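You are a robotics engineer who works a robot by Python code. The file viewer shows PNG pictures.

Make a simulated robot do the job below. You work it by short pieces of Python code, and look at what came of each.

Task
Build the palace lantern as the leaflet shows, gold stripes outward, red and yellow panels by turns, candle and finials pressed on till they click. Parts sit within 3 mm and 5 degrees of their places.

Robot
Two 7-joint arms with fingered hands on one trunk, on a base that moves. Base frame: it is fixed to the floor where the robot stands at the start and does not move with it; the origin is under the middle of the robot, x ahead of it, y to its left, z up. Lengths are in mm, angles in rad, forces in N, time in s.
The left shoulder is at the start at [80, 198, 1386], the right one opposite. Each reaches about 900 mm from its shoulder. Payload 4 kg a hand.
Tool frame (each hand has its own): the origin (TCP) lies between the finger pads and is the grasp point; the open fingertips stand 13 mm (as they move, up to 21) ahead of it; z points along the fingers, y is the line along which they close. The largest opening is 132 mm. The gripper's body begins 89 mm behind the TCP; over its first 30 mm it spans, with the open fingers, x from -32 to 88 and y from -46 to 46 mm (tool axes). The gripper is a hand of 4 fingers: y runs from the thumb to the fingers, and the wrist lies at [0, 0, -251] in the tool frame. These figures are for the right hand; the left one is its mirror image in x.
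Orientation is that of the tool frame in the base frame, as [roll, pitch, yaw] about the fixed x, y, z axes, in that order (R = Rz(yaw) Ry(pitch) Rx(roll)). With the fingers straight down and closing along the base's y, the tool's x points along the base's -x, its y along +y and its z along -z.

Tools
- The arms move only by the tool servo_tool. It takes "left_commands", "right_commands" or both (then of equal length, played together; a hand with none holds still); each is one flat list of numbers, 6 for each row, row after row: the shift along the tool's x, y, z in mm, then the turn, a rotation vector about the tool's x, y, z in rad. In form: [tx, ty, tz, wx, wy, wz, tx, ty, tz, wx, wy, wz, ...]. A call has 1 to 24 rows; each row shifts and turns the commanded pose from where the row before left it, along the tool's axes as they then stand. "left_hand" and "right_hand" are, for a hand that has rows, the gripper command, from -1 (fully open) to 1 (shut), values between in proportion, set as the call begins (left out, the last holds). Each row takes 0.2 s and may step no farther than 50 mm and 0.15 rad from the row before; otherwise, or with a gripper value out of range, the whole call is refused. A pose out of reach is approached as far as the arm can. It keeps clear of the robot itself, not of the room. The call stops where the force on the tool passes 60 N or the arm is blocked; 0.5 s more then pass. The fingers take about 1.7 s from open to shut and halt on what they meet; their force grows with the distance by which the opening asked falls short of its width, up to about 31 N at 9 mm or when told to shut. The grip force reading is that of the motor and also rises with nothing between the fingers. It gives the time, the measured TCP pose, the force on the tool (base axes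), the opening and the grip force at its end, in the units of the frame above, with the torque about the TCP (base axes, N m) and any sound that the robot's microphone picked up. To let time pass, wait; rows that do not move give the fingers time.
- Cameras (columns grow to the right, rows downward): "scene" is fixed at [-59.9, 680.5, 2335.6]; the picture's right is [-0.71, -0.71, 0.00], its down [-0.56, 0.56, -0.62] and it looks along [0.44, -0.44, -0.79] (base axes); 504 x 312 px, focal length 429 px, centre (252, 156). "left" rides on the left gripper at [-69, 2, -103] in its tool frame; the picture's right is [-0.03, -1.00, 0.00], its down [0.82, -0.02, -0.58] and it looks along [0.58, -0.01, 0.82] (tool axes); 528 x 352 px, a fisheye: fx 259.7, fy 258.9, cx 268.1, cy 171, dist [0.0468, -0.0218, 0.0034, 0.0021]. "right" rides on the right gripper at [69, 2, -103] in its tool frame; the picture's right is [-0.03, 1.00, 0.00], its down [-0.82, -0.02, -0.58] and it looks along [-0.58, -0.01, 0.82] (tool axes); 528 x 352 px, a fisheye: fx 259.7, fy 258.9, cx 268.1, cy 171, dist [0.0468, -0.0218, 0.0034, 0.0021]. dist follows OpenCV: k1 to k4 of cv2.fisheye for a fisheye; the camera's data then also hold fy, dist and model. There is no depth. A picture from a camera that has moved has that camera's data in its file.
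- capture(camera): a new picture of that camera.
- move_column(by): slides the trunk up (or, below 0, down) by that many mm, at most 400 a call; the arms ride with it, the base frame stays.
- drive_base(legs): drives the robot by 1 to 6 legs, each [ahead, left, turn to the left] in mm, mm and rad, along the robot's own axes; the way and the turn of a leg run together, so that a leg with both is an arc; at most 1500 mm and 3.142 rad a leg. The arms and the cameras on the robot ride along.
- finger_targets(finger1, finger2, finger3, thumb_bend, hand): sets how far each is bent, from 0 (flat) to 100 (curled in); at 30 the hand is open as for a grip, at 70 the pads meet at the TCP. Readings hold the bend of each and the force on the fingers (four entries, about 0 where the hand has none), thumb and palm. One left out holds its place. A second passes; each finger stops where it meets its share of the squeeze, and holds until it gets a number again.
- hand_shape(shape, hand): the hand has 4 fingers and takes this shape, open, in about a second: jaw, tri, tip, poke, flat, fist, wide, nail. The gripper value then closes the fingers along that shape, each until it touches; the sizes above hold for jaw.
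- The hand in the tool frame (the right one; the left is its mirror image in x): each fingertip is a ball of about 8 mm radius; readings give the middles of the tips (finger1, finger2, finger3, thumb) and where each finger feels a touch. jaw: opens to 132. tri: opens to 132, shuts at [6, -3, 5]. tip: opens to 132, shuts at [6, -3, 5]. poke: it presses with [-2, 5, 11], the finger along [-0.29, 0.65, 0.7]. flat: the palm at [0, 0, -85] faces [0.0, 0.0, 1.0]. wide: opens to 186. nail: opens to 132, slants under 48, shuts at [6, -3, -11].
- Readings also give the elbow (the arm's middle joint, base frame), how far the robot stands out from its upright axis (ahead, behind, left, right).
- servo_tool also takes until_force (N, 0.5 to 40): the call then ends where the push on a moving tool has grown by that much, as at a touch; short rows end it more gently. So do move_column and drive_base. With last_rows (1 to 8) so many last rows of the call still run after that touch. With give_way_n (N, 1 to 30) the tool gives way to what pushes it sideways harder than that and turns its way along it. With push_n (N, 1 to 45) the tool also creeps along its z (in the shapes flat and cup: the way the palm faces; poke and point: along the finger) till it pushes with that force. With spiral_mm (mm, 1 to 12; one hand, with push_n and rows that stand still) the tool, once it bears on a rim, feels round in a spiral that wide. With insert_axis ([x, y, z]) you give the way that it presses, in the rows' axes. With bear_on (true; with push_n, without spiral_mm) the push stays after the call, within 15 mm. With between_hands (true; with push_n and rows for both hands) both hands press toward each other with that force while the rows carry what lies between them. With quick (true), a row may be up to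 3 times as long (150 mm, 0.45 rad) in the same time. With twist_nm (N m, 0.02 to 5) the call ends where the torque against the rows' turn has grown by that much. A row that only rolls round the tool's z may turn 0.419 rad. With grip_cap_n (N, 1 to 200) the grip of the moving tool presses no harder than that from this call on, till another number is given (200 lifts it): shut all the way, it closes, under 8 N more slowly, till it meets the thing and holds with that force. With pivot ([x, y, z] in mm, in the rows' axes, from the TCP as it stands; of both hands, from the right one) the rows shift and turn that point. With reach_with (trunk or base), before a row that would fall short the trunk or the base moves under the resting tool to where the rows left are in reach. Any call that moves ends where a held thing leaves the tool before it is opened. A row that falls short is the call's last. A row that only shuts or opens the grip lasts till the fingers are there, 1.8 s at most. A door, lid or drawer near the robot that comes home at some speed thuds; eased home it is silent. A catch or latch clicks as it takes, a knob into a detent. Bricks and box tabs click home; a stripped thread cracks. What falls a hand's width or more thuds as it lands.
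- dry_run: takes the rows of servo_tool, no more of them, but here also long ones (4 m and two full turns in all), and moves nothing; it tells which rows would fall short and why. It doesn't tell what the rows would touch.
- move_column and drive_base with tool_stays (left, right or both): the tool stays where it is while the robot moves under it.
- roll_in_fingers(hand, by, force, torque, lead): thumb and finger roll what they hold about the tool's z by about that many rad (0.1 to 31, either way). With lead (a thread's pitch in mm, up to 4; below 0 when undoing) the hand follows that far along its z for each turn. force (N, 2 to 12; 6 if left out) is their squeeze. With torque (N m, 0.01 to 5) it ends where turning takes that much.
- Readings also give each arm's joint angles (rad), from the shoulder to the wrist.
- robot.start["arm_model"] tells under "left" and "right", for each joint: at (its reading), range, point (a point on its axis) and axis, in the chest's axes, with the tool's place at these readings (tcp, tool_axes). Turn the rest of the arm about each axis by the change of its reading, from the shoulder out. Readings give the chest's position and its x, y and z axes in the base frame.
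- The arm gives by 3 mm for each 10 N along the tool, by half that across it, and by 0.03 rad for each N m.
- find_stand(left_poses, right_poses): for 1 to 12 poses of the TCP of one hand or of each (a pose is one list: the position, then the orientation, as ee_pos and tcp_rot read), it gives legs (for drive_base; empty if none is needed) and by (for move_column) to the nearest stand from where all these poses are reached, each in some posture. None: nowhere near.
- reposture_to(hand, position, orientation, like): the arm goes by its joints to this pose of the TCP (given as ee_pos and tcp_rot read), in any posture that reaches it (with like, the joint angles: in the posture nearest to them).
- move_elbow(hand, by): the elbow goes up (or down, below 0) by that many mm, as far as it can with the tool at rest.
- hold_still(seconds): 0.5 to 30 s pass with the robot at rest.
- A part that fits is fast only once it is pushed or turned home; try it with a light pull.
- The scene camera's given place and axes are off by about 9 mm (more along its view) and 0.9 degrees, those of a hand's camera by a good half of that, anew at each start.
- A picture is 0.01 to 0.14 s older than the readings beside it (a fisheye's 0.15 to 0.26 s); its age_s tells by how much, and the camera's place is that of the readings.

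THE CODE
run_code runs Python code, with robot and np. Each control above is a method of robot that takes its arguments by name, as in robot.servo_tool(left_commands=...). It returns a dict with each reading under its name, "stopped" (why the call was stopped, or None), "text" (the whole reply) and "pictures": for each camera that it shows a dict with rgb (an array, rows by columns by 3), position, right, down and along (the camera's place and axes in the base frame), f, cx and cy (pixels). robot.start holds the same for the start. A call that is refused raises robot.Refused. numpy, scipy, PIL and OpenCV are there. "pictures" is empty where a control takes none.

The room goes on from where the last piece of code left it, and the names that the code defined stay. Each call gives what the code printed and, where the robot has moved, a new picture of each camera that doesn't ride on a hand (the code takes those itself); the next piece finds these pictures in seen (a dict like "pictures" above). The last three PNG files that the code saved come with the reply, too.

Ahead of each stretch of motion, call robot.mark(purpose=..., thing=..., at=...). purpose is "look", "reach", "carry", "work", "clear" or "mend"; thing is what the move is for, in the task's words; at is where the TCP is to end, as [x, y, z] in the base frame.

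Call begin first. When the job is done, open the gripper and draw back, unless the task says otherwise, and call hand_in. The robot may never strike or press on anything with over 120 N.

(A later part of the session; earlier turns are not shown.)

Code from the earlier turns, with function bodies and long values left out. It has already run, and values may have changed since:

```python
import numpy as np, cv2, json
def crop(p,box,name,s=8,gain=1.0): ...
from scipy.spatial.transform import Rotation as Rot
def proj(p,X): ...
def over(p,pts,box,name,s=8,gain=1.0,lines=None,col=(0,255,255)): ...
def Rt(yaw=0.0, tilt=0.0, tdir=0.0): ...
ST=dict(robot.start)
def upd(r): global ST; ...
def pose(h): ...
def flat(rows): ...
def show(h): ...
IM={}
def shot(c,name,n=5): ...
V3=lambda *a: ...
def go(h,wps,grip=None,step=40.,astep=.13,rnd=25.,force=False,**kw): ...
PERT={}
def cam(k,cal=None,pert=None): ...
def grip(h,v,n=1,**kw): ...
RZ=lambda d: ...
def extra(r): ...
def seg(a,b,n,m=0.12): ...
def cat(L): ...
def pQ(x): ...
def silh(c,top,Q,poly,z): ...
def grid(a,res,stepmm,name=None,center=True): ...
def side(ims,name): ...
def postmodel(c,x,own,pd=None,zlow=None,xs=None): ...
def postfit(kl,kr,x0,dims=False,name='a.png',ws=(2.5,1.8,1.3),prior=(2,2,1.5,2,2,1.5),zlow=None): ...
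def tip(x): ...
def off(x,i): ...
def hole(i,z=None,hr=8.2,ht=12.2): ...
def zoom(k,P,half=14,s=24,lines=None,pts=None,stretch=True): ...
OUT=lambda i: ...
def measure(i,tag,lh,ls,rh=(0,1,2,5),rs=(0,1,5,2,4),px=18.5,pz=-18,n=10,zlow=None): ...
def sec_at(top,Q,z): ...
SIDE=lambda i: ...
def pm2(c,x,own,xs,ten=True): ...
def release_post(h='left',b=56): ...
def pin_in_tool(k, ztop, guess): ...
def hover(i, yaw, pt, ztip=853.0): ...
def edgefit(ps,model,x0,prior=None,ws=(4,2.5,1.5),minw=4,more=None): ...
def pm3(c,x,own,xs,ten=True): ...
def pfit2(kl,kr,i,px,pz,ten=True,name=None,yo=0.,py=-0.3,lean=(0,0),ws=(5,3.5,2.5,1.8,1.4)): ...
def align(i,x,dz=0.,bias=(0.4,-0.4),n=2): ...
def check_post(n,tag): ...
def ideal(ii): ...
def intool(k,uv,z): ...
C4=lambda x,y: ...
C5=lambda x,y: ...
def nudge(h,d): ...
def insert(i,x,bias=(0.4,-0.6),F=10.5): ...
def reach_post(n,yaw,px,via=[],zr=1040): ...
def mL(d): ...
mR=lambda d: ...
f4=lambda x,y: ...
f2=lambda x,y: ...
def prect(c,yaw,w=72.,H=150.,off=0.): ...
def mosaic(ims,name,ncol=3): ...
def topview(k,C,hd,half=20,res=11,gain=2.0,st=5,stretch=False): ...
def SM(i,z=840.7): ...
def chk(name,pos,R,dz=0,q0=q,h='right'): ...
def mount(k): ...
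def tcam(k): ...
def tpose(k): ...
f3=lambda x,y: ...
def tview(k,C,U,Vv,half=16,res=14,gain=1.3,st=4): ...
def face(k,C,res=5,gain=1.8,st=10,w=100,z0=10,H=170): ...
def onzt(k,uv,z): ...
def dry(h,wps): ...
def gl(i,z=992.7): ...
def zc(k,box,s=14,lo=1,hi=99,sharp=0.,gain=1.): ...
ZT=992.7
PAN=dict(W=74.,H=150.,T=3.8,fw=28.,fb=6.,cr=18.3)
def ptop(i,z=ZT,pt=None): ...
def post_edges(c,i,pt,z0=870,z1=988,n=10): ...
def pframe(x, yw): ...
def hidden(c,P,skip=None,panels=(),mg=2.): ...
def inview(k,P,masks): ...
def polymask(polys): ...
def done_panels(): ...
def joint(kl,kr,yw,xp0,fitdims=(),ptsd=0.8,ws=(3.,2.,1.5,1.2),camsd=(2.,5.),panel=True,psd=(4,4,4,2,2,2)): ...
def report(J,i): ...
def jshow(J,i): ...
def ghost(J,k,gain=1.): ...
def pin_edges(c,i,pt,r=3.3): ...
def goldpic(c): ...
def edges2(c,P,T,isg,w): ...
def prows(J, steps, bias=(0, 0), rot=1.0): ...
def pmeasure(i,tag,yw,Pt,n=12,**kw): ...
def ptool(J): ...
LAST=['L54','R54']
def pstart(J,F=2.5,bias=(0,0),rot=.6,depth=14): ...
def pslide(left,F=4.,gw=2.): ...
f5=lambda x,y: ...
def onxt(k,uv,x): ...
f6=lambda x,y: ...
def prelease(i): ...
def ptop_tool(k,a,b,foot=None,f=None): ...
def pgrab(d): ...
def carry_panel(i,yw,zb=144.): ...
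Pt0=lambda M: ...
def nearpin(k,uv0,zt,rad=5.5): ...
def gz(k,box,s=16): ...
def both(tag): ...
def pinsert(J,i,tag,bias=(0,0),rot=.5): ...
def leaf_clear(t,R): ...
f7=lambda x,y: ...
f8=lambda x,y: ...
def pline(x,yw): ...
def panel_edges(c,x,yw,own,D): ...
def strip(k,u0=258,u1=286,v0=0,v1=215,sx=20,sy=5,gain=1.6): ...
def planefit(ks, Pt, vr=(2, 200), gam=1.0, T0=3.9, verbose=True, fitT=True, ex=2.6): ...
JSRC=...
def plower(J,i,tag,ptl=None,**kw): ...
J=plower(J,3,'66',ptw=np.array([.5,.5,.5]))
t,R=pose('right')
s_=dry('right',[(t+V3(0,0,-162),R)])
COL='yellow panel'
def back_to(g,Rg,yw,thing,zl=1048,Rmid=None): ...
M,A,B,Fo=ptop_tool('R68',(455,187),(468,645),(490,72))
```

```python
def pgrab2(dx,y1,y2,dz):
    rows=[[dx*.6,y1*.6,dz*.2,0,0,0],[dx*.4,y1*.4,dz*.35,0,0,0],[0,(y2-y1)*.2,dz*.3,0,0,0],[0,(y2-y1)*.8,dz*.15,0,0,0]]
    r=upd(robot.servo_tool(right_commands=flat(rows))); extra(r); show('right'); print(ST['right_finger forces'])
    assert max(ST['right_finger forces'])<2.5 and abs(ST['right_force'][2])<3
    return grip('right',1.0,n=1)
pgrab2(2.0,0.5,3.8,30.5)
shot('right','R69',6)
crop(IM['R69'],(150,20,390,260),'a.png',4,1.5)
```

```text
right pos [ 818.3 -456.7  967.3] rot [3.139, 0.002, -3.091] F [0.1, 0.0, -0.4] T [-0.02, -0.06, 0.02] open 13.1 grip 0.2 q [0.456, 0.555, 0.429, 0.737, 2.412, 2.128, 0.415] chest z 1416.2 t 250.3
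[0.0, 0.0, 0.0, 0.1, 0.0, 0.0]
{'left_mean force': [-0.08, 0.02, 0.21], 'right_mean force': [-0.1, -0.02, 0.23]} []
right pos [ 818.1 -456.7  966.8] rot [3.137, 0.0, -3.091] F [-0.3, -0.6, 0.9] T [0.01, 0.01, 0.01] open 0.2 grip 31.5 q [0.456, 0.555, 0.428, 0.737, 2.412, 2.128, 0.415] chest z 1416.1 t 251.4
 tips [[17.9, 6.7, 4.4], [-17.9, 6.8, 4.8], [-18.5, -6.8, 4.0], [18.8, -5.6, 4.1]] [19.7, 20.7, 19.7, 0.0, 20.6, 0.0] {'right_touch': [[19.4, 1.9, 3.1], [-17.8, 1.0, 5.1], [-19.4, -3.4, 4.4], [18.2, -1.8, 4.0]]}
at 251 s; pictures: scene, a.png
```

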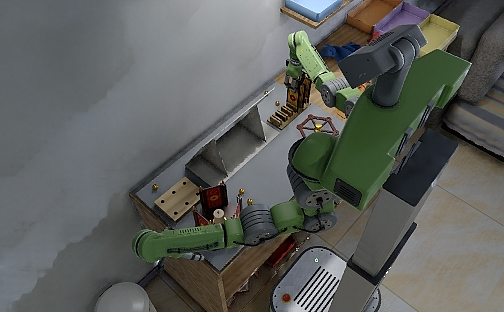

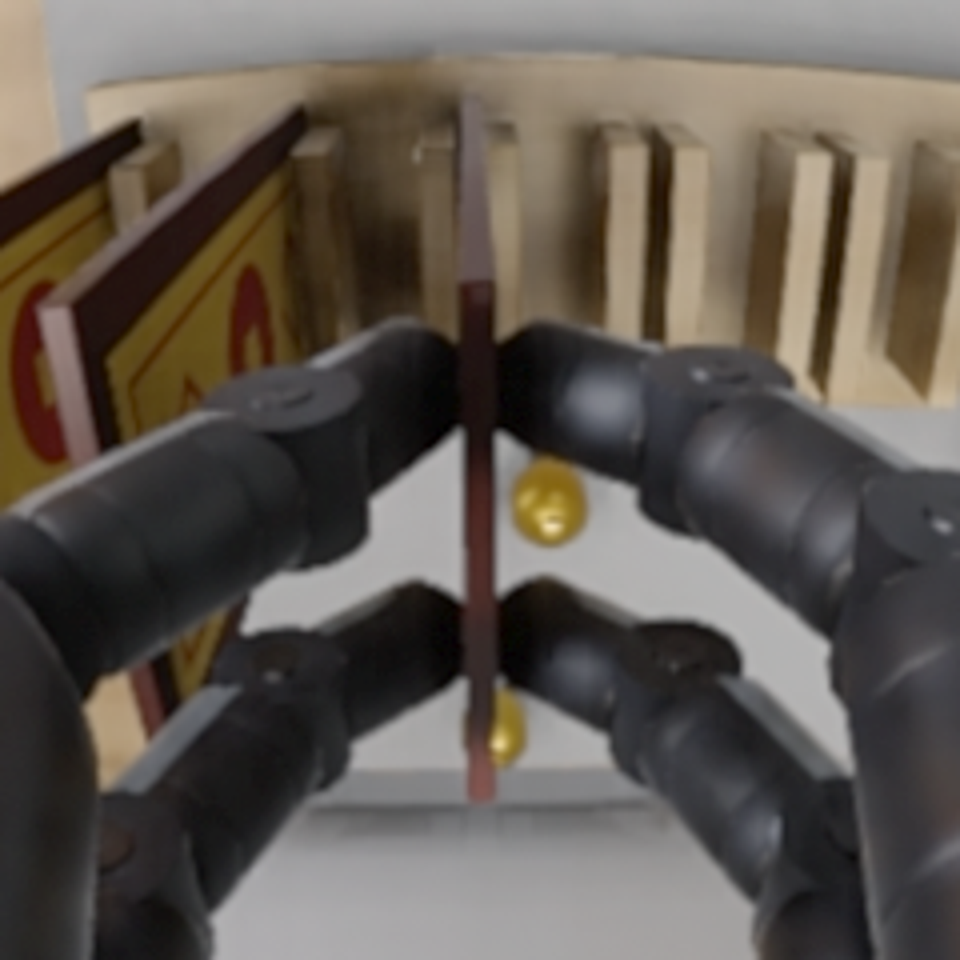

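```python
M,A,B,Fo=ptop_tool('R69',(477,283),(482,801),(471,95))
def pfirst(i,tag,yw,M,**kw):
    kl,kr='L'+tag,'R'+tag; shot('left',kl,12); shot('right',kr,16); PERT[kl]=PERT[LAST[0]].copy()
    Pt=planefit([kr],Pt0(M),gam=2.2); t,R=tpose(kr); O=t+R@Pt[0]; Q=R@Pt[1]; x0=np.r_[O,np.degrees(Rot.from_matrix(RZ(yw).T@Q).as_rotvec())]
    J=joint(kl,kr,yw,x0,ptsd=.5,ws=(4.,3.,2.,1.5,1.2),camsd=(3.,6.),ptl=Pt,**kw); report(J,i); jshow(J,i); LAST[:]=kl,kr; print('in tool',ptool(J)[0],ptool(J)[0]+ptool(J)[1][:,2]*149.2)
    over(cam(kl),J['pts'][0],(170,30,390,330),'b.png',3,1.5); over(cam(kr),J['pts'][1],(100,0,430,240),'c.png',3,1.5); return J
carry_panel(4,122.5,M[2]+149.2)
t,R=pose('right'); print(dry('right',[(t+V3(0,0,-185),R)]))
shot('left','L70',8); shot('right','R70',8)
crop(IM['L70'],(250,150,390,330),'a.png',6,1.5); crop(IM['R70'],(100,0,430,240),'b.png',3,1.5)
```

```text
top middle [-0.64 -0.64 -5.84] yaw 0.72 world [ 818.6  -457.13  973.35]
 foot [ 34.92  -1.36 143.16] lean mm 1.1748477085877416
right pos [ 666.9  252.4 1160.5] rot [3.138, -0.002, -1.009] F [0.1, -0.4, -0.6] T [0.0, -0.02, 0.0] open 0.2 grip 31.0 q [-0.86, 1.101, 0.429, 0.291, 2.3, 2.302, -0.463] chest z 1419.3 t 256.9
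 err [ 1.83  3.78 -1.86] [-0.21  0.11 -0.31]
right hand would fall short: row 1 (row 1: the arm is stretched; short by 18.0 mm and 0.0 rad; the last pose is in reach with the trunk moved by -50.0 mm; with reach_with the robot looks for a place from which the rows are in reach)
at 257 s; pictures: scene, a.png, b.png
```

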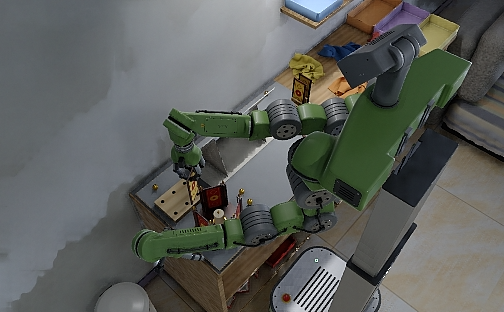

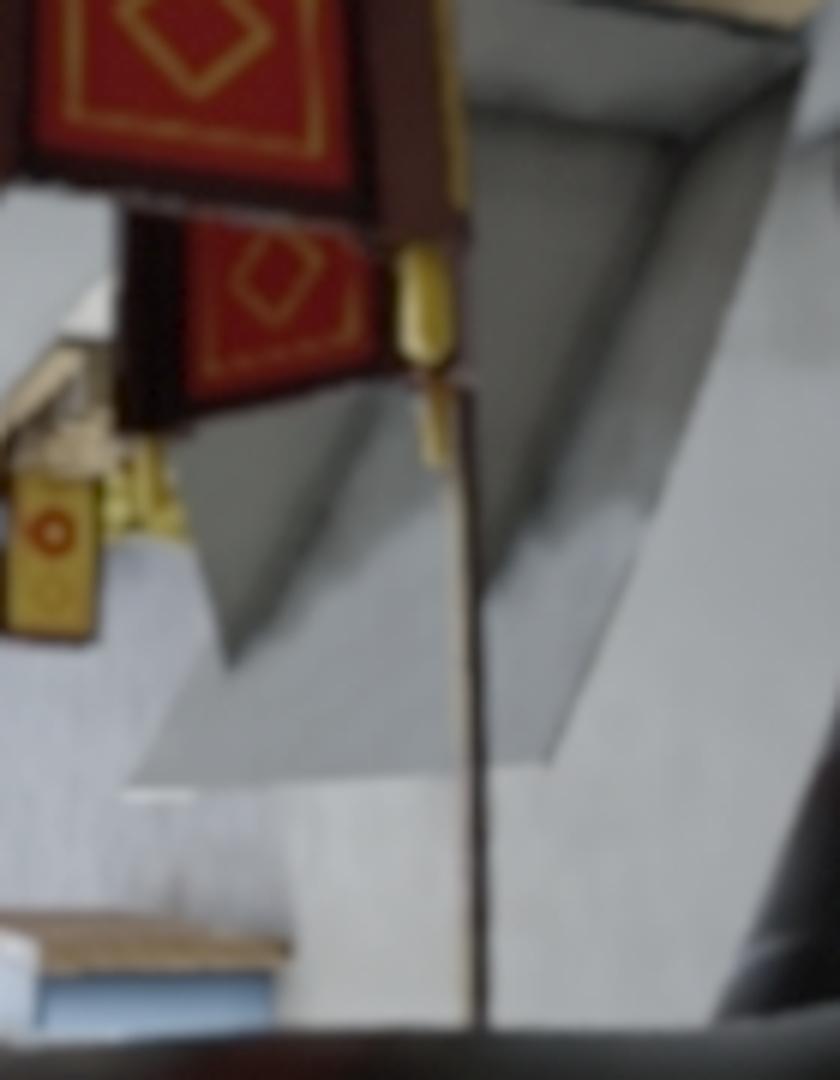

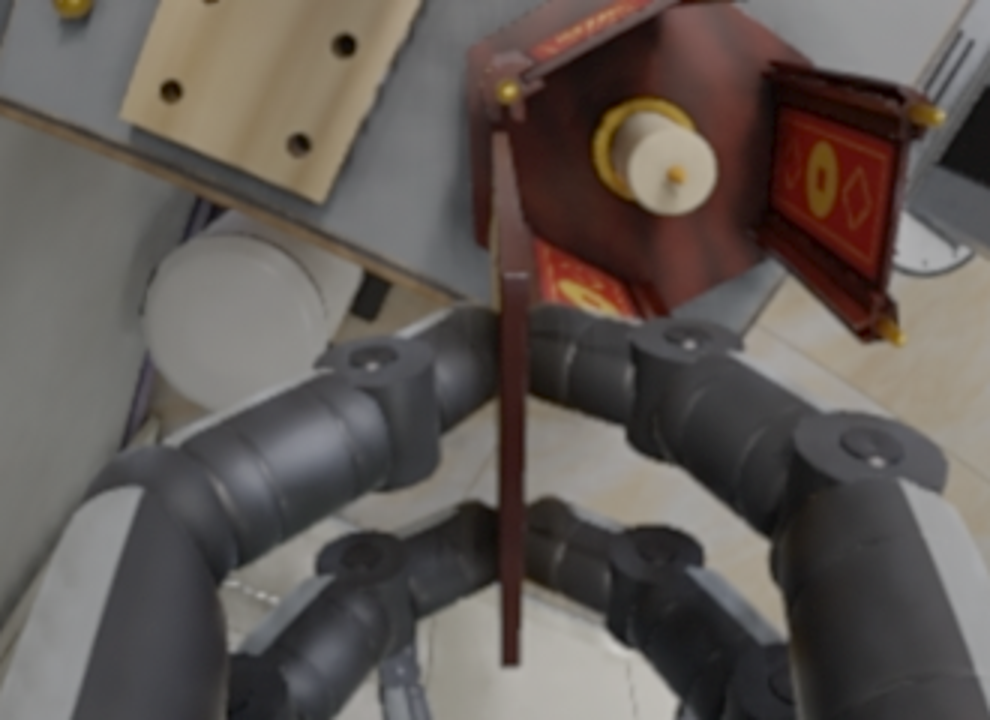

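```python
_pe2=panel_edges; EDGEON=False
def panel_edges(c,x,yw,own,D):
    if own or not EDGEON: return _pe2(c,x,yw,own,D)
    O,Q=pframe(x,yw); P=lambda u,v,z:O+Q@V3(u,v,z); w,t=D['W']/2*np.sign((Q.T@(c['position']-O))[0]),D['T']/2
    return cat([seg(P(w,t,3),P(w,t,90),10,.02),seg(P(w,-t,3),P(w,-t,90),10,.02)])
EDGEON=True; PAN['T']=4.0
J=pfirst(4,'70',122.5,M)
h0=J['xp'][2]-J['m'][2]; Pt=ptool(J)
print(nearpin('R70',(269,30),Pt[0][2]+h0-15),'corner',Pt[0]-Pt[1][:,0]*36.25)
mosaic([zc('R70',(254,16,284,56),12,sharp=.5),zc('R70',(254,80,284,120),12,sharp=.5)],'b.png')
```

```text
['R70'] gam 2.2 x [ 0.41 -1.31 -1.47  4.14  0.72] cost 778 foot [ -0.6   -3.65 143.32] top [-0.64 -0.22 -5.84] foot near/far y -2.71 -4.58
med 0.22 dL [-1.72  0.04  0.08 -0.26 -0.3   3.7 ] dR [-0.93  2.1   1.74 -9.96  8.5  -4.99] dims {}
span 84.62 offset (chord,normal,up) [ 4.31 -5.09 27.97] turns (about chord,normal,up) deg [-0.35  0.23 -1.89] sd [0.39 0.45 0.74 0.13 0.17 0.16]
post tops [[0.66, -0.2], [0.36, -0.17], [0.14, 0.02], [-0.12, 0.27], [0.18, -0.27], [-0.16, -0.04]]
in tool [ -1.57  -3.64 142.3 ] [-1.23 -0.26 -6.86]
(array([268.87,  29.9 ]), array([ 46.52,   0.42, 155.27])) corner [ 34.67  -2.69 142.4 ]
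at 257 s; pictures: a.png, c.png, b.png
```

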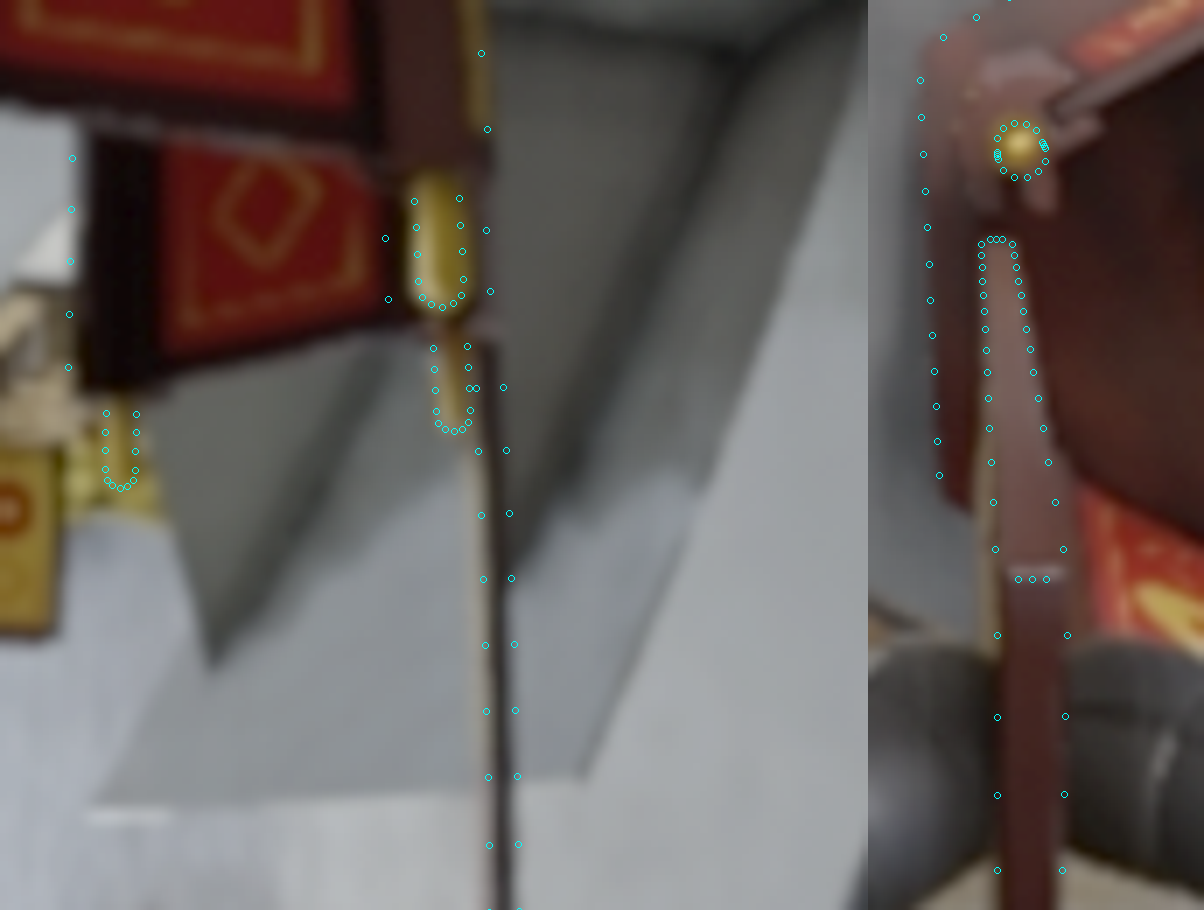

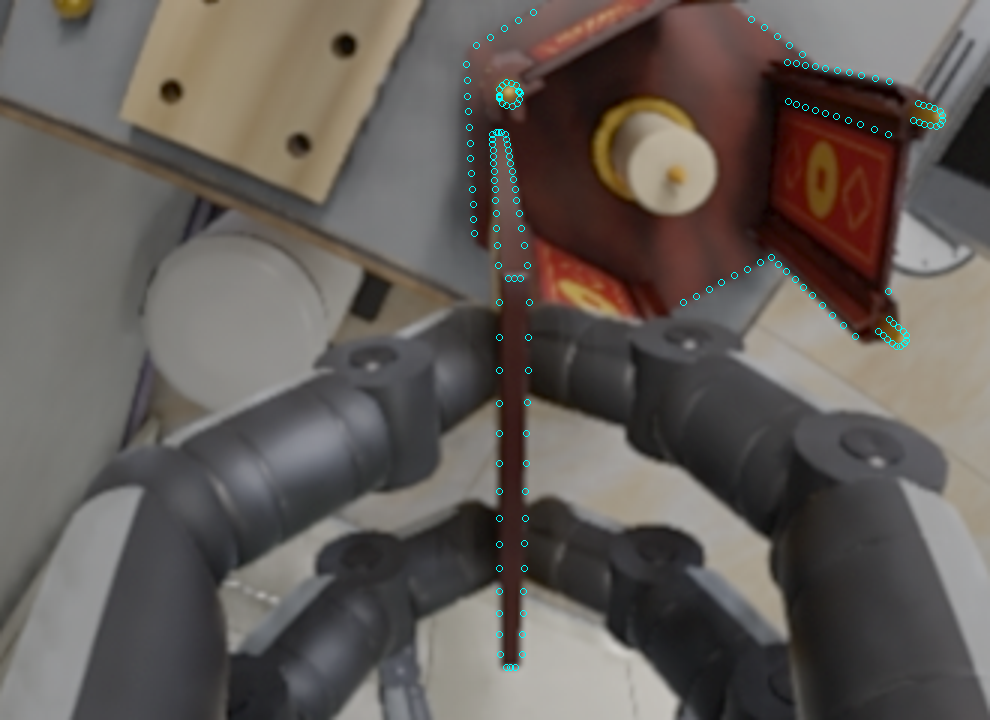

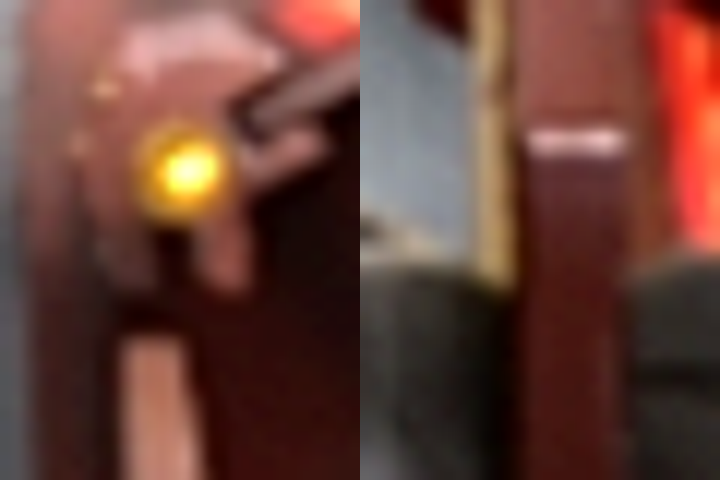

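```python
def behind(c,P,panels,mg=4.):
    o=c['position']; b_=np.zeros(len(P),bool)
    for O,Q in panels:
        a=Q.T@(o-O); b=(P-O)@Q; s=a[1]/(a[1]-b[:,1]); q=a+s[:,None]*(b-a)
        b_|=(s>0)&(np.abs(q[:,0])<42+mg)&(q[:,2]>-mg)&(q[:,2]<150+mg)
    return b_
JSRC=JSRC.replace("            v.append(a); ","            if n=='post': a&=~behind(c0[j],P,done_panels())\n            if n=='pin' and j==1 and i==ni: a[:]=False\n            v.append(a); ")
JSRC=JSRC.replace("    vis=[];wts=[];isg=[]","    ni=min(range(6),key=lambda i:np.linalg.norm((HP(i)-c0[1]['position'])[:2])); ni=ni if np.linalg.norm((HP(ni)-c0[1]['position'])[:2])<50 else None\n    nb=None if ni is None else nearpin(kr,proj(c0[1],ptop(ni,ZT+14)[None])[0],0)[0]\n    ncon=lambda x:[] if ni is None else (proj(cs(x)[1],ptop(ni,ZT+14,pt0+x[12:24].reshape(6,2))[None])[0]-nb)/.12\n    vis=[];wts=[];isg=[]").replace("tcon(x)]","tcon(x),ncon(x)]")
exec(JSRC)
PERT['R70']=np.zeros(6); t,R=tpose('R70'); O=t+R@Pt[0]; Q=R@Pt[1]; x0=np.r_[O,np.degrees(Rot.from_matrix(RZ(122.5).T@Q).as_rotvec())]
J=joint('L70','R70',122.5,x0,ptsd=.5,ws=(4.,3.,2.,1.5,1.2),camsd=(3.,5.),ptl=Pt); report(J,4); jshow(J,4); print(ptool(J)[0])
over(cam('L70'),J['pts'][0],(170,30,390,330),'b.png',3,1.5); over(cam('R70'),J['pts'][1],(100,0,430,240),'c.png',3,1.5)
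```

```text
med 0.2 dL [-0.91 -0.14  0.02  0.39 -1.79  2.19] dR [-2.    2.63  1.43 -9.7   6.72 -2.4 ] dims {}
span 85.15 offset (chord,normal,up) [ 5.43 -4.69 27.63] turns (about chord,normal,up) deg [-0.43  0.26 -2.  ] sd [0.38 0.43 0.72 0.12 0.17 0.15]
post tops [[0.61, -0.21], [0.3, 0.14], [0.11, 0.1], [-0.3, 0.24], [0.07, -0.37], [0.3, -0.4]]
[ -1.57  -3.63 142.28]
at 257 s; pictures: a.png, b.png, c.png
```

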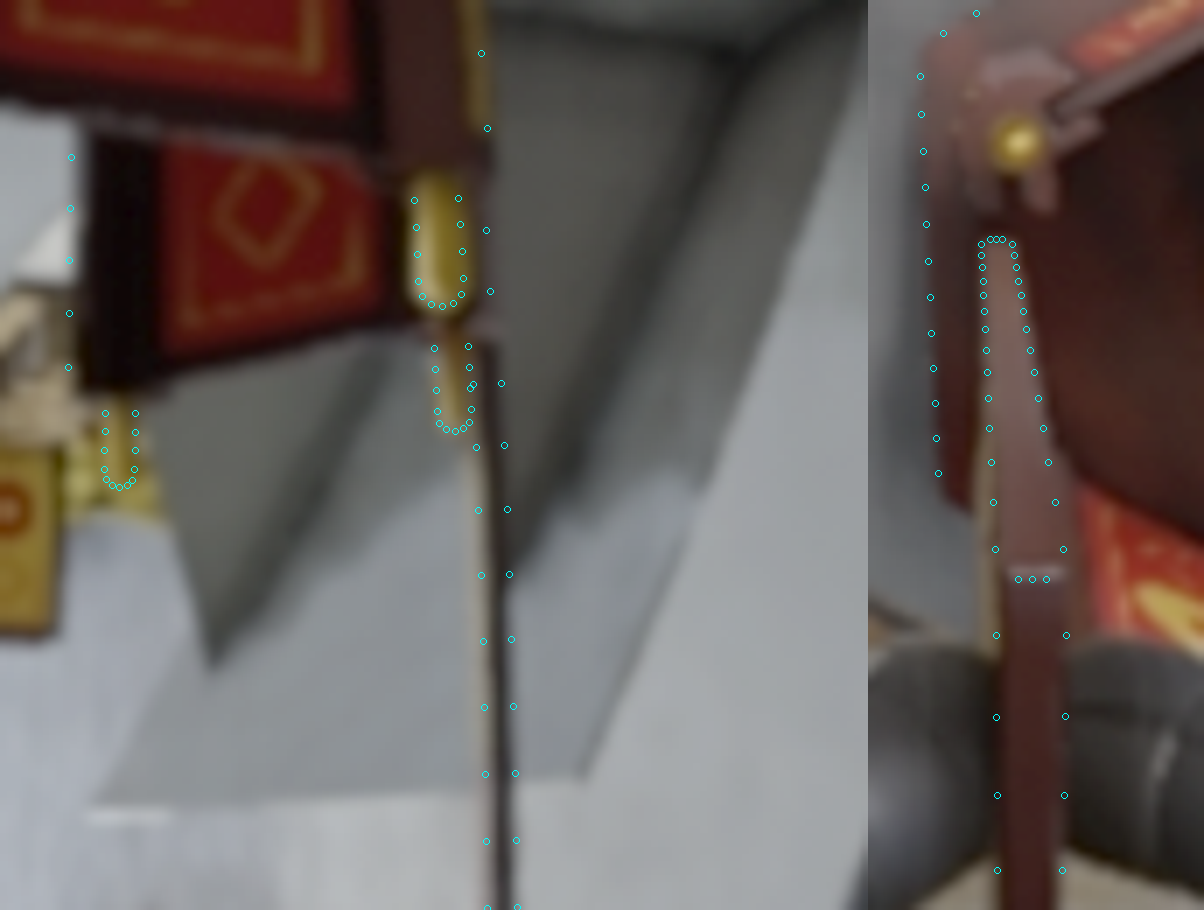

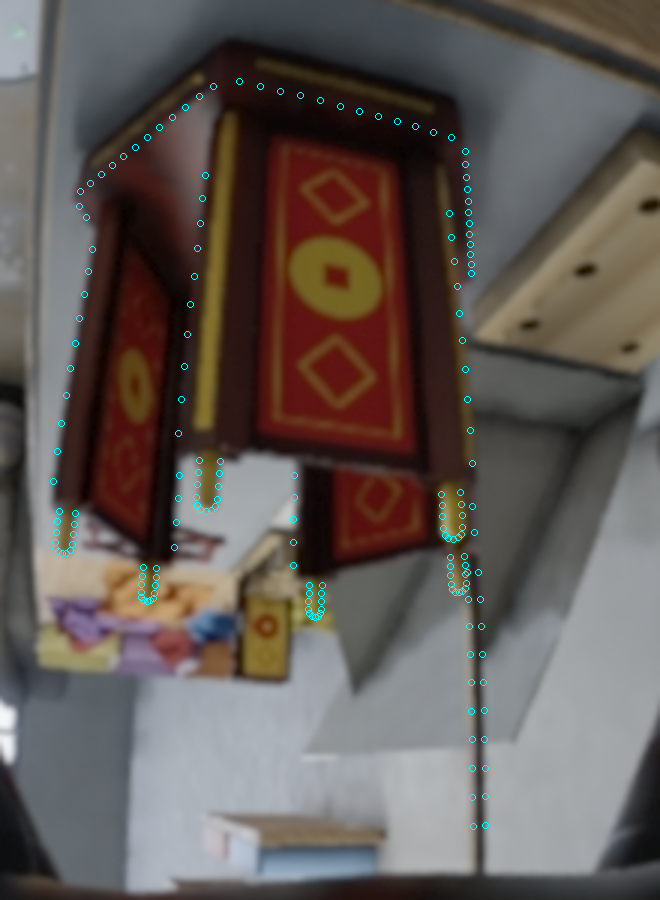

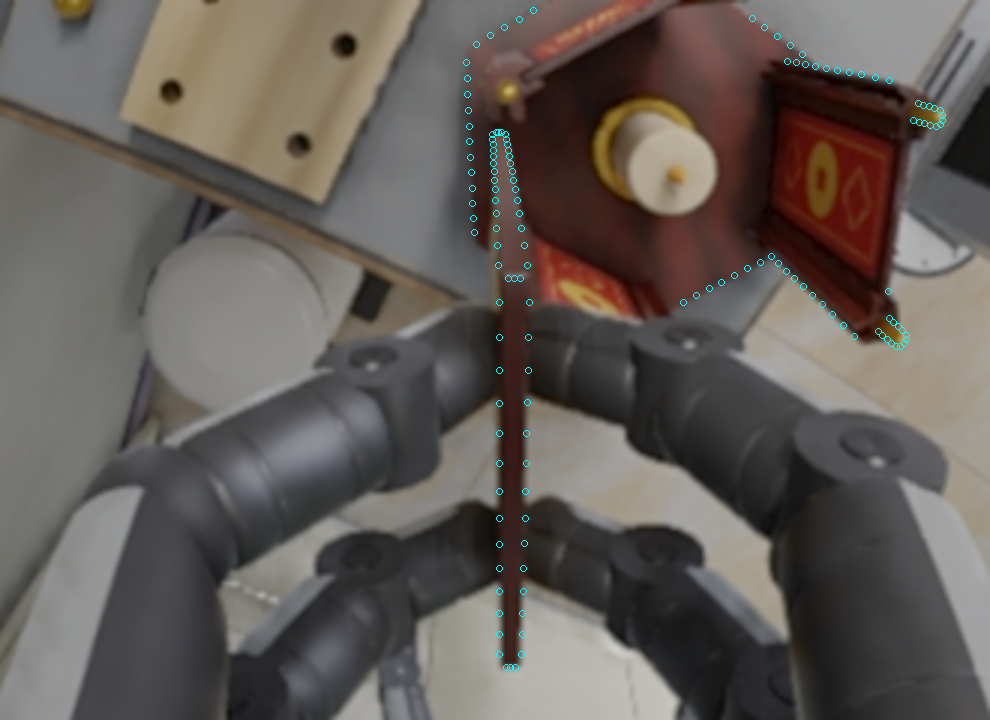

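```python
h0=J['xp'][2]-J['m'][2]
robot.mark(purpose='carry',thing=COL,at=[float(v) for v in pose('right')[0]+V3(0,0,-23)])
rows=prows(J,(h0,)); r=upd(robot.servo_tool(right_commands=flat(rows))); extra(r)
r=upd(robot.move_column(by=-(h0-4.6))); extra(r); show('right'); show('left')
J=pmeasure(4,'71',122.5,ptool(J),ptsd=.5,ptl=ptool(J),ptw=np.array([.3,.3,.5]))
Pt=ptool(J); print(nearpin('R71',proj(cam('R71'),ptop(5,ZT+14,J['pt'])[None])[0],Pt[0][2]+4.6-15),'corner',Pt[0]-Pt[1][:,0]*36.25)
t,R=pose('right'); print(dry('right',[(t+V3(0,0,-160),R)]))
```

```text
right pos [ 667.4  243.6 1139.1] rot [3.136, 0.003, -0.971] F [0.2, -0.9, 0.1] T [-0.02, -0.02, -0.01] open 0.2 grip 31.4 q [-0.85, 1.037, 0.513, 0.293, 2.279, 2.34, -0.536] chest z 1397.3 t 259.3
left pos [ 547.6  402.9 1004.4] rot [3.138, -0.521, -1.254] F [0.3, -0.6, 0.3] T [0.03, 0.0, -0.02] open 132.1 grip 0.1 q [0.92, -0.175, 1.429, 0.471, 2.384, 2.758, -1.749] chest z 1397.3 t 259.3
med 0.19 dL [ 0.37 -0.05 -0.76  0.24 -0.44 -1.88] dR [ 1.54  0.39  0.3   0.88 -1.69  1.6 ] dims {}
span 85.14 offset (chord,normal,up) [-1.   -1.22  5.13] turns (about chord,normal,up) deg [-0.45 -0.06  0.08] sd [0.33 0.42 0.64 0.11 0.17 0.16]
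post tops [[0.47, -0.14], [0.13, 0.18], [0.34, 0.22], [-0.54, 0.36], [-0.13, -0.38], [0.24, -0.29]]
in tool [ -1.51  -3.63 142.27]
(array([267.32,  38.99]), array([ 40.25,  -1.12, 131.87])) corner [ 34.73  -2.66 142.36]
every row is in reach
at 259 s; pictures: scene, a.png
```

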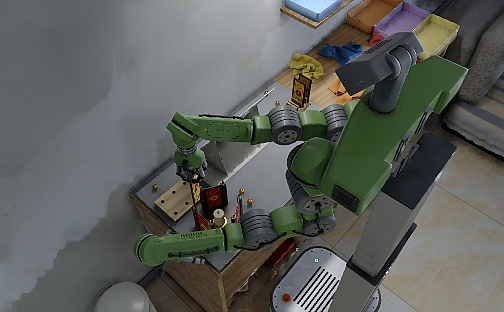

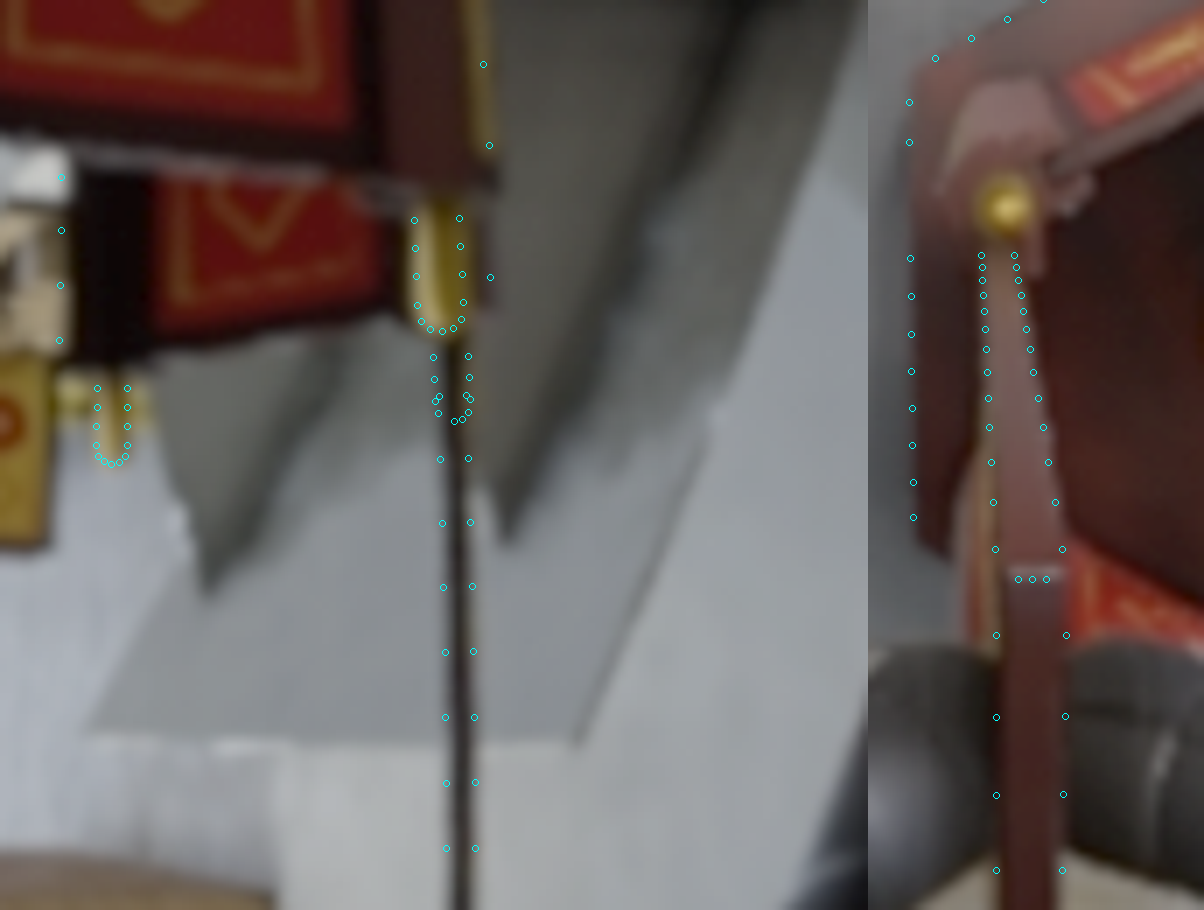

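```python
r=pinsert(J,4,'72',bias=(-0.3,0.1),rot=.6)
```

```text
right pos [ 666.2  244.9 1118.1] rot [3.136, 0.003, -0.971] F [0.1, -0.6, -0.6] T [0.04, -0.01, -0.02] open 0.2 grip 30.8 q [-0.852, 1.007, 0.487, 0.328, 2.304, 2.304, -0.51] chest z 1397.3 t 261.9
foot now at -15.9 None
STOPPED: stopped in row 15 (right hand): the force on the tool changed by as much as was asked; the commanded pose now lies on the row's line, as far along as the tool got
{'stopped in row 15 (right hand)': "the force on the tool changed by as much as was asked; the commanded pose now lies on the row's line, as far along as the tool got"} []
right pos [665.6 244.9 984.4] rot [3.13, 0.0, -0.972] F [0.0, 0.7, 2.1] T [-0.04, 0.03, 0.02] open 0.3 grip 31.3 q [-0.852, 1.049, 0.103, 0.403, 2.536, 1.897, -0.276] chest z 1397.3 t 268.4
to go 2.4 stopped in row 15 (right hand): the force on the tool changed by as much as was asked; the commanded pose now lies on the row's line, as far along as the tool got [  -0.6    0.  -133.7]
at 268 s; pictures: scene, a.png
```

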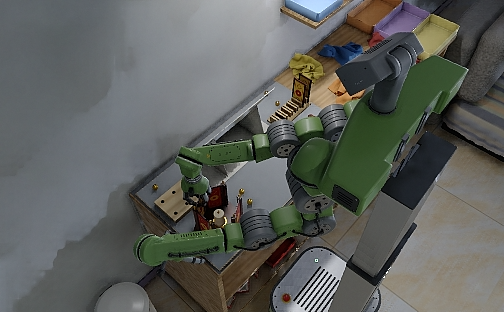

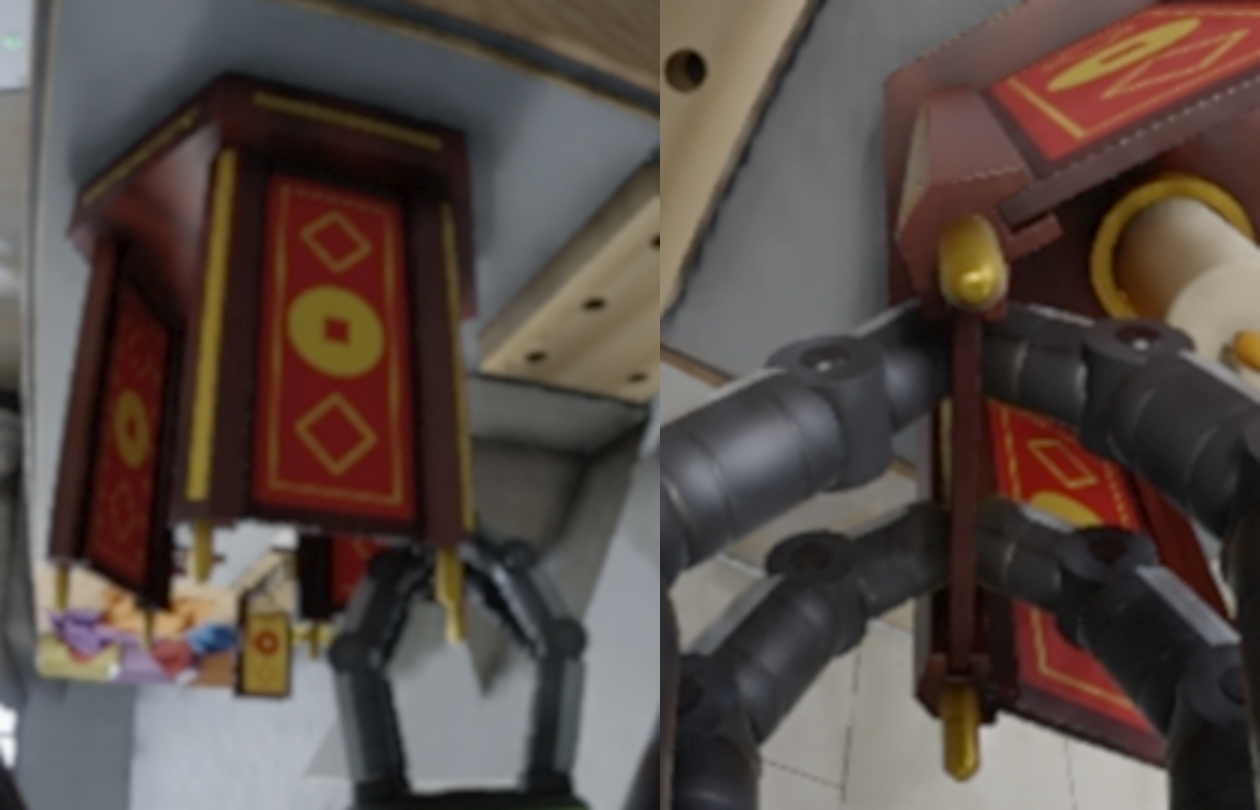

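```python
prelease(4); EDGEON=False
back_to(V3(820,-497.5,1002),Rt(2.7),122.5,COL,zl=1050)
shot('right','R73',6)
crop(IM['R73'],(150,20,390,260),'b.png',4,1.5)
```

```text
{'left_mean force': [0.17, -0.18, -0.35], 'right_mean force': [-0.08, 0.51, 1.03]} []
right pos [665.4 244.5 983.9] rot [3.13, 0.004, -0.969] F [0.5, -0.1, 0.5] T [0.02, 0.01, 0.01] open 13.1 grip 0.2 q [-0.852, 1.045, 0.105, 0.405, 2.538, 1.897, -0.276] chest z 1397.3 t 269.6
 tips [[18.8, 14.0, 4.3], [-17.5, 15.0, 4.4], [-18.0, -15.8, 5.2], [18.7, -14.3, 5.0]] [0.0, 0.1, 0.0, 0.0, 0.0, 0.0] {}
right pos [ 822.2 -498.1 1004.8] rot [3.141, 0.006, -3.098] F [-0.5, -0.2, -0.2] T [0.03, 0.01, -0.05] open 13.0 grip 0.0 q [0.522, 0.688, 0.356, 0.785, 2.307, 2.299, 0.246] chest z 1397.8 t 275.3
 err [ 2.2 -0.6  2.8] [ 0.05 -0.34 -0.2 ]
at 275 s; pictures: scene, b.png
```

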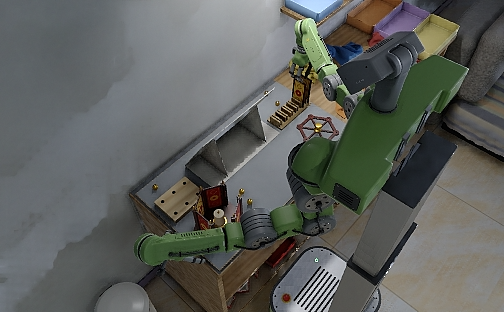

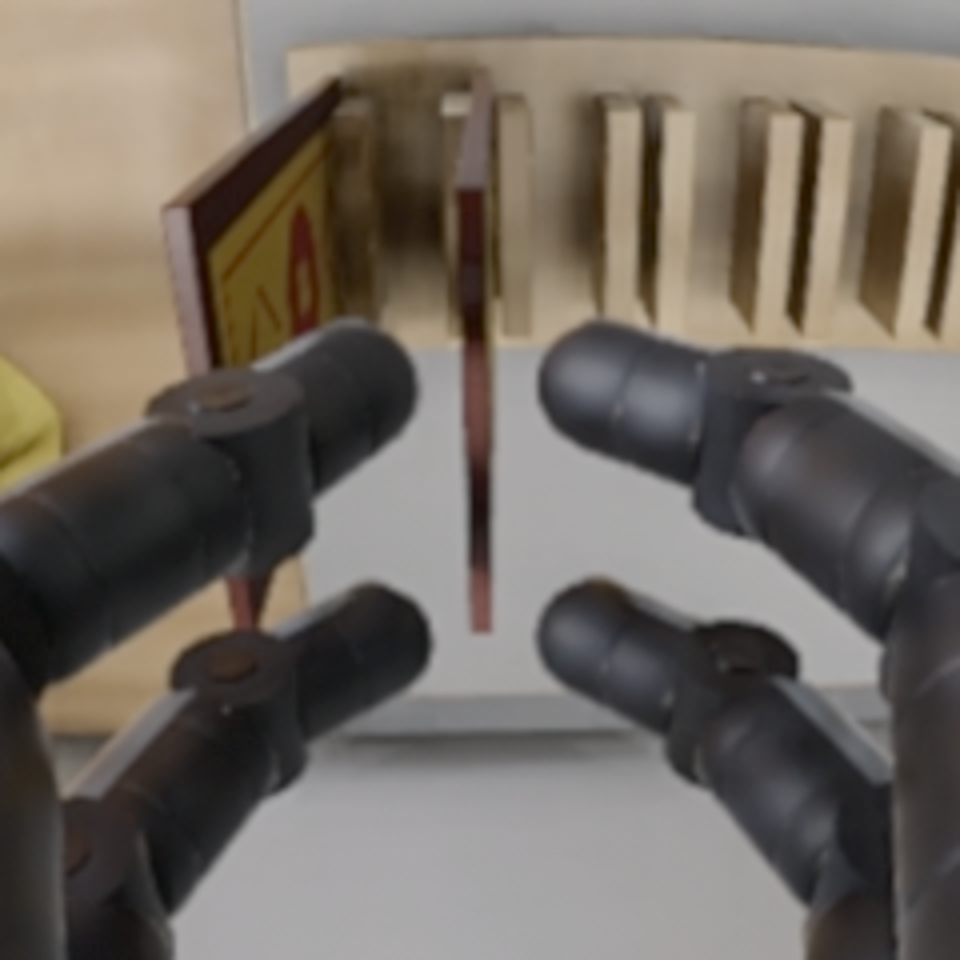

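```python
M,A,B,Fo=ptop_tool('R73',(470,190),(482,632),(483,70))
pgrab2(M[0]-0.3,M[1]+1.2,(M[1]+Fo[1])/2+1.,M[2]+4.3)
shot('right','R74',6)
crop(IM['R74'],(150,20,390,260),'a.png',4,1.5)
```

```text
top middle [ 0.5  -0.95 31.7 ] yaw -0.1 world [ 820.83 -499.16  973.1 ]
 foot [ 36.77   1.7  180.7 ] lean mm -2.7176611555542767
right pos [ 818.  -496.8  966.1] rot [3.141, 0.006, -3.098] F [-0.8, 0.4, -0.4] T [0.01, -0.01, -0.04] open 13.0 grip 0.0 q [0.52, 0.681, 0.278, 0.794, 2.386, 2.175, 0.328] chest z 1397.8 t 277.3
[0.1, 0.1, 0.1, 0.1, 0.0, 0.1]
{'left_mean force': [-0.08, 0.05, -0.16], 'right_mean force': [0.23, -0.13, 0.21]} []
right pos [ 818.1 -496.7  966. ] rot [3.141, 0.006, -3.098] F [0.2, -0.2, -1.1] T [0.02, 0.04, 0.0] open 0.6 grip 30.7 q [0.52, 0.681, 0.278, 0.794, 2.388, 2.173, 0.328] chest z 1397.7 t 278.7
 tips [[18.3, 5.9, 4.5], [-17.5, 7.6, 4.8], [-18.1, -5.7, 4.5], [18.4, -6.7, 4.2]] [28.8, 28.0, 27.1, 0.0, 29.5, 0.0] {'right_touch': [[17.7, 2.1, 4.3], [-18.7, 2.5, 5.8], [-17.8, -1.9, 3.7], [18.3, -2.4, 4.1]]}
at 279 s; pictures: scene, a.png
```

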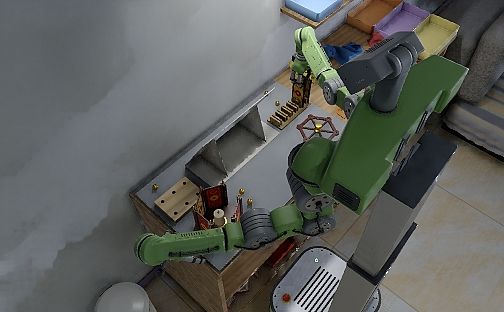

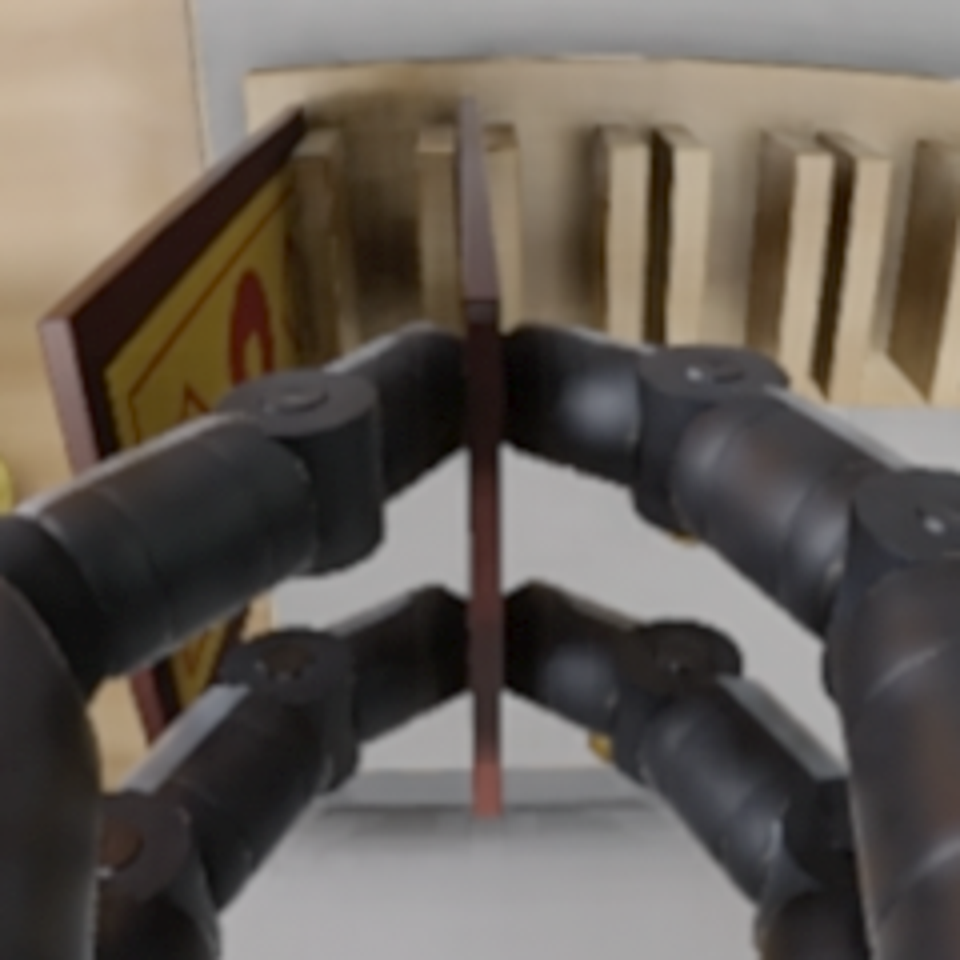

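```python
M,A,B,Fo=ptop_tool('R74',(483,300),(487,815),(468,97))
carry_panel(2,62.5,M[2]+149.2)
t,R=pose('right'); print(dry('right',[(t+V3(0,0,-183),R)]))
J=pfirst(2,'75',62.5,M)
h0=J['xp'][2]-J['m'][2]; Pt=ptool(J)
def direct(J,ni):
    Pt=ptool(J); h0=J['xp'][2]-J['m'][2]; k=J['kr']; p=nearpin(k,proj(cam(k),ptop(ni,ZT+14,J['pt'])[None])[0],Pt[0][2]+h0-15)[1]; c=Pt[0]-Pt[1][:,0]*36.25
    print('pin',p,'corner',c,'gap',round(p[0]-c[0],2),'across',round(c[1]-p[1],2))
direct(J,2)
```

```text
top middle [-1.97 -0.03 -7.27] yaw 0.64 world [ 819.62 -496.36  974.27]
 foot [ 34.65  -2.04 141.73] lean mm 2.4205092181707073
right pos [ 536.2  242.7 1158.4] rot [3.139, -0.002, -2.048] F [0.4, -0.8, -0.3] T [-0.01, 0.0, -0.01] open 0.5 grip 31.4 q [-1.042, 0.585, 1.103, 0.319, 2.012, 2.681, 0.468] chest z 1400.1 t 284.5
 err [-1.49 -0.35 -2.53] [-0.03  0.18  0.16]
every row is in reach
['R75'] gam 2.2 x [ 0.01 -1.75 -0.74  4.18  0.76] cost 1088 foot [ -1.94  -4.56 141.86] top [-1.97 -0.01 -7.27] foot near/far y -4.09 -5.03
med 0.18 dL [ 0.1  -0.9   1.71  3.85  1.   -2.13] dR [-1.99  1.89  2.32 -4.16  2.03  2.91] dims {}
span 85.22 offset (chord,normal,up) [-0.29 -0.69 25.81] turns (about chord,normal,up) deg [-1.56  0.56 -1.03] sd [0.27 0.39 0.24 0.13 0.16 0.15]
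post tops [[-0.17, -0.11], [0.19, 0.21], [0.49, -0.23], [-0.35, 0.44], [-0.15, -0.18], [-0.03, -0.5]]
in tool [ -1.72  -4.56 142.16] [-2.48  0.   -6.97]
pin [ 40.63  -4.21 152.97] corner [ 34.53  -4.08 141.99] gap 6.11 across 0.13
at 285 s; pictures: scene, a.png, b.png, c.png
```

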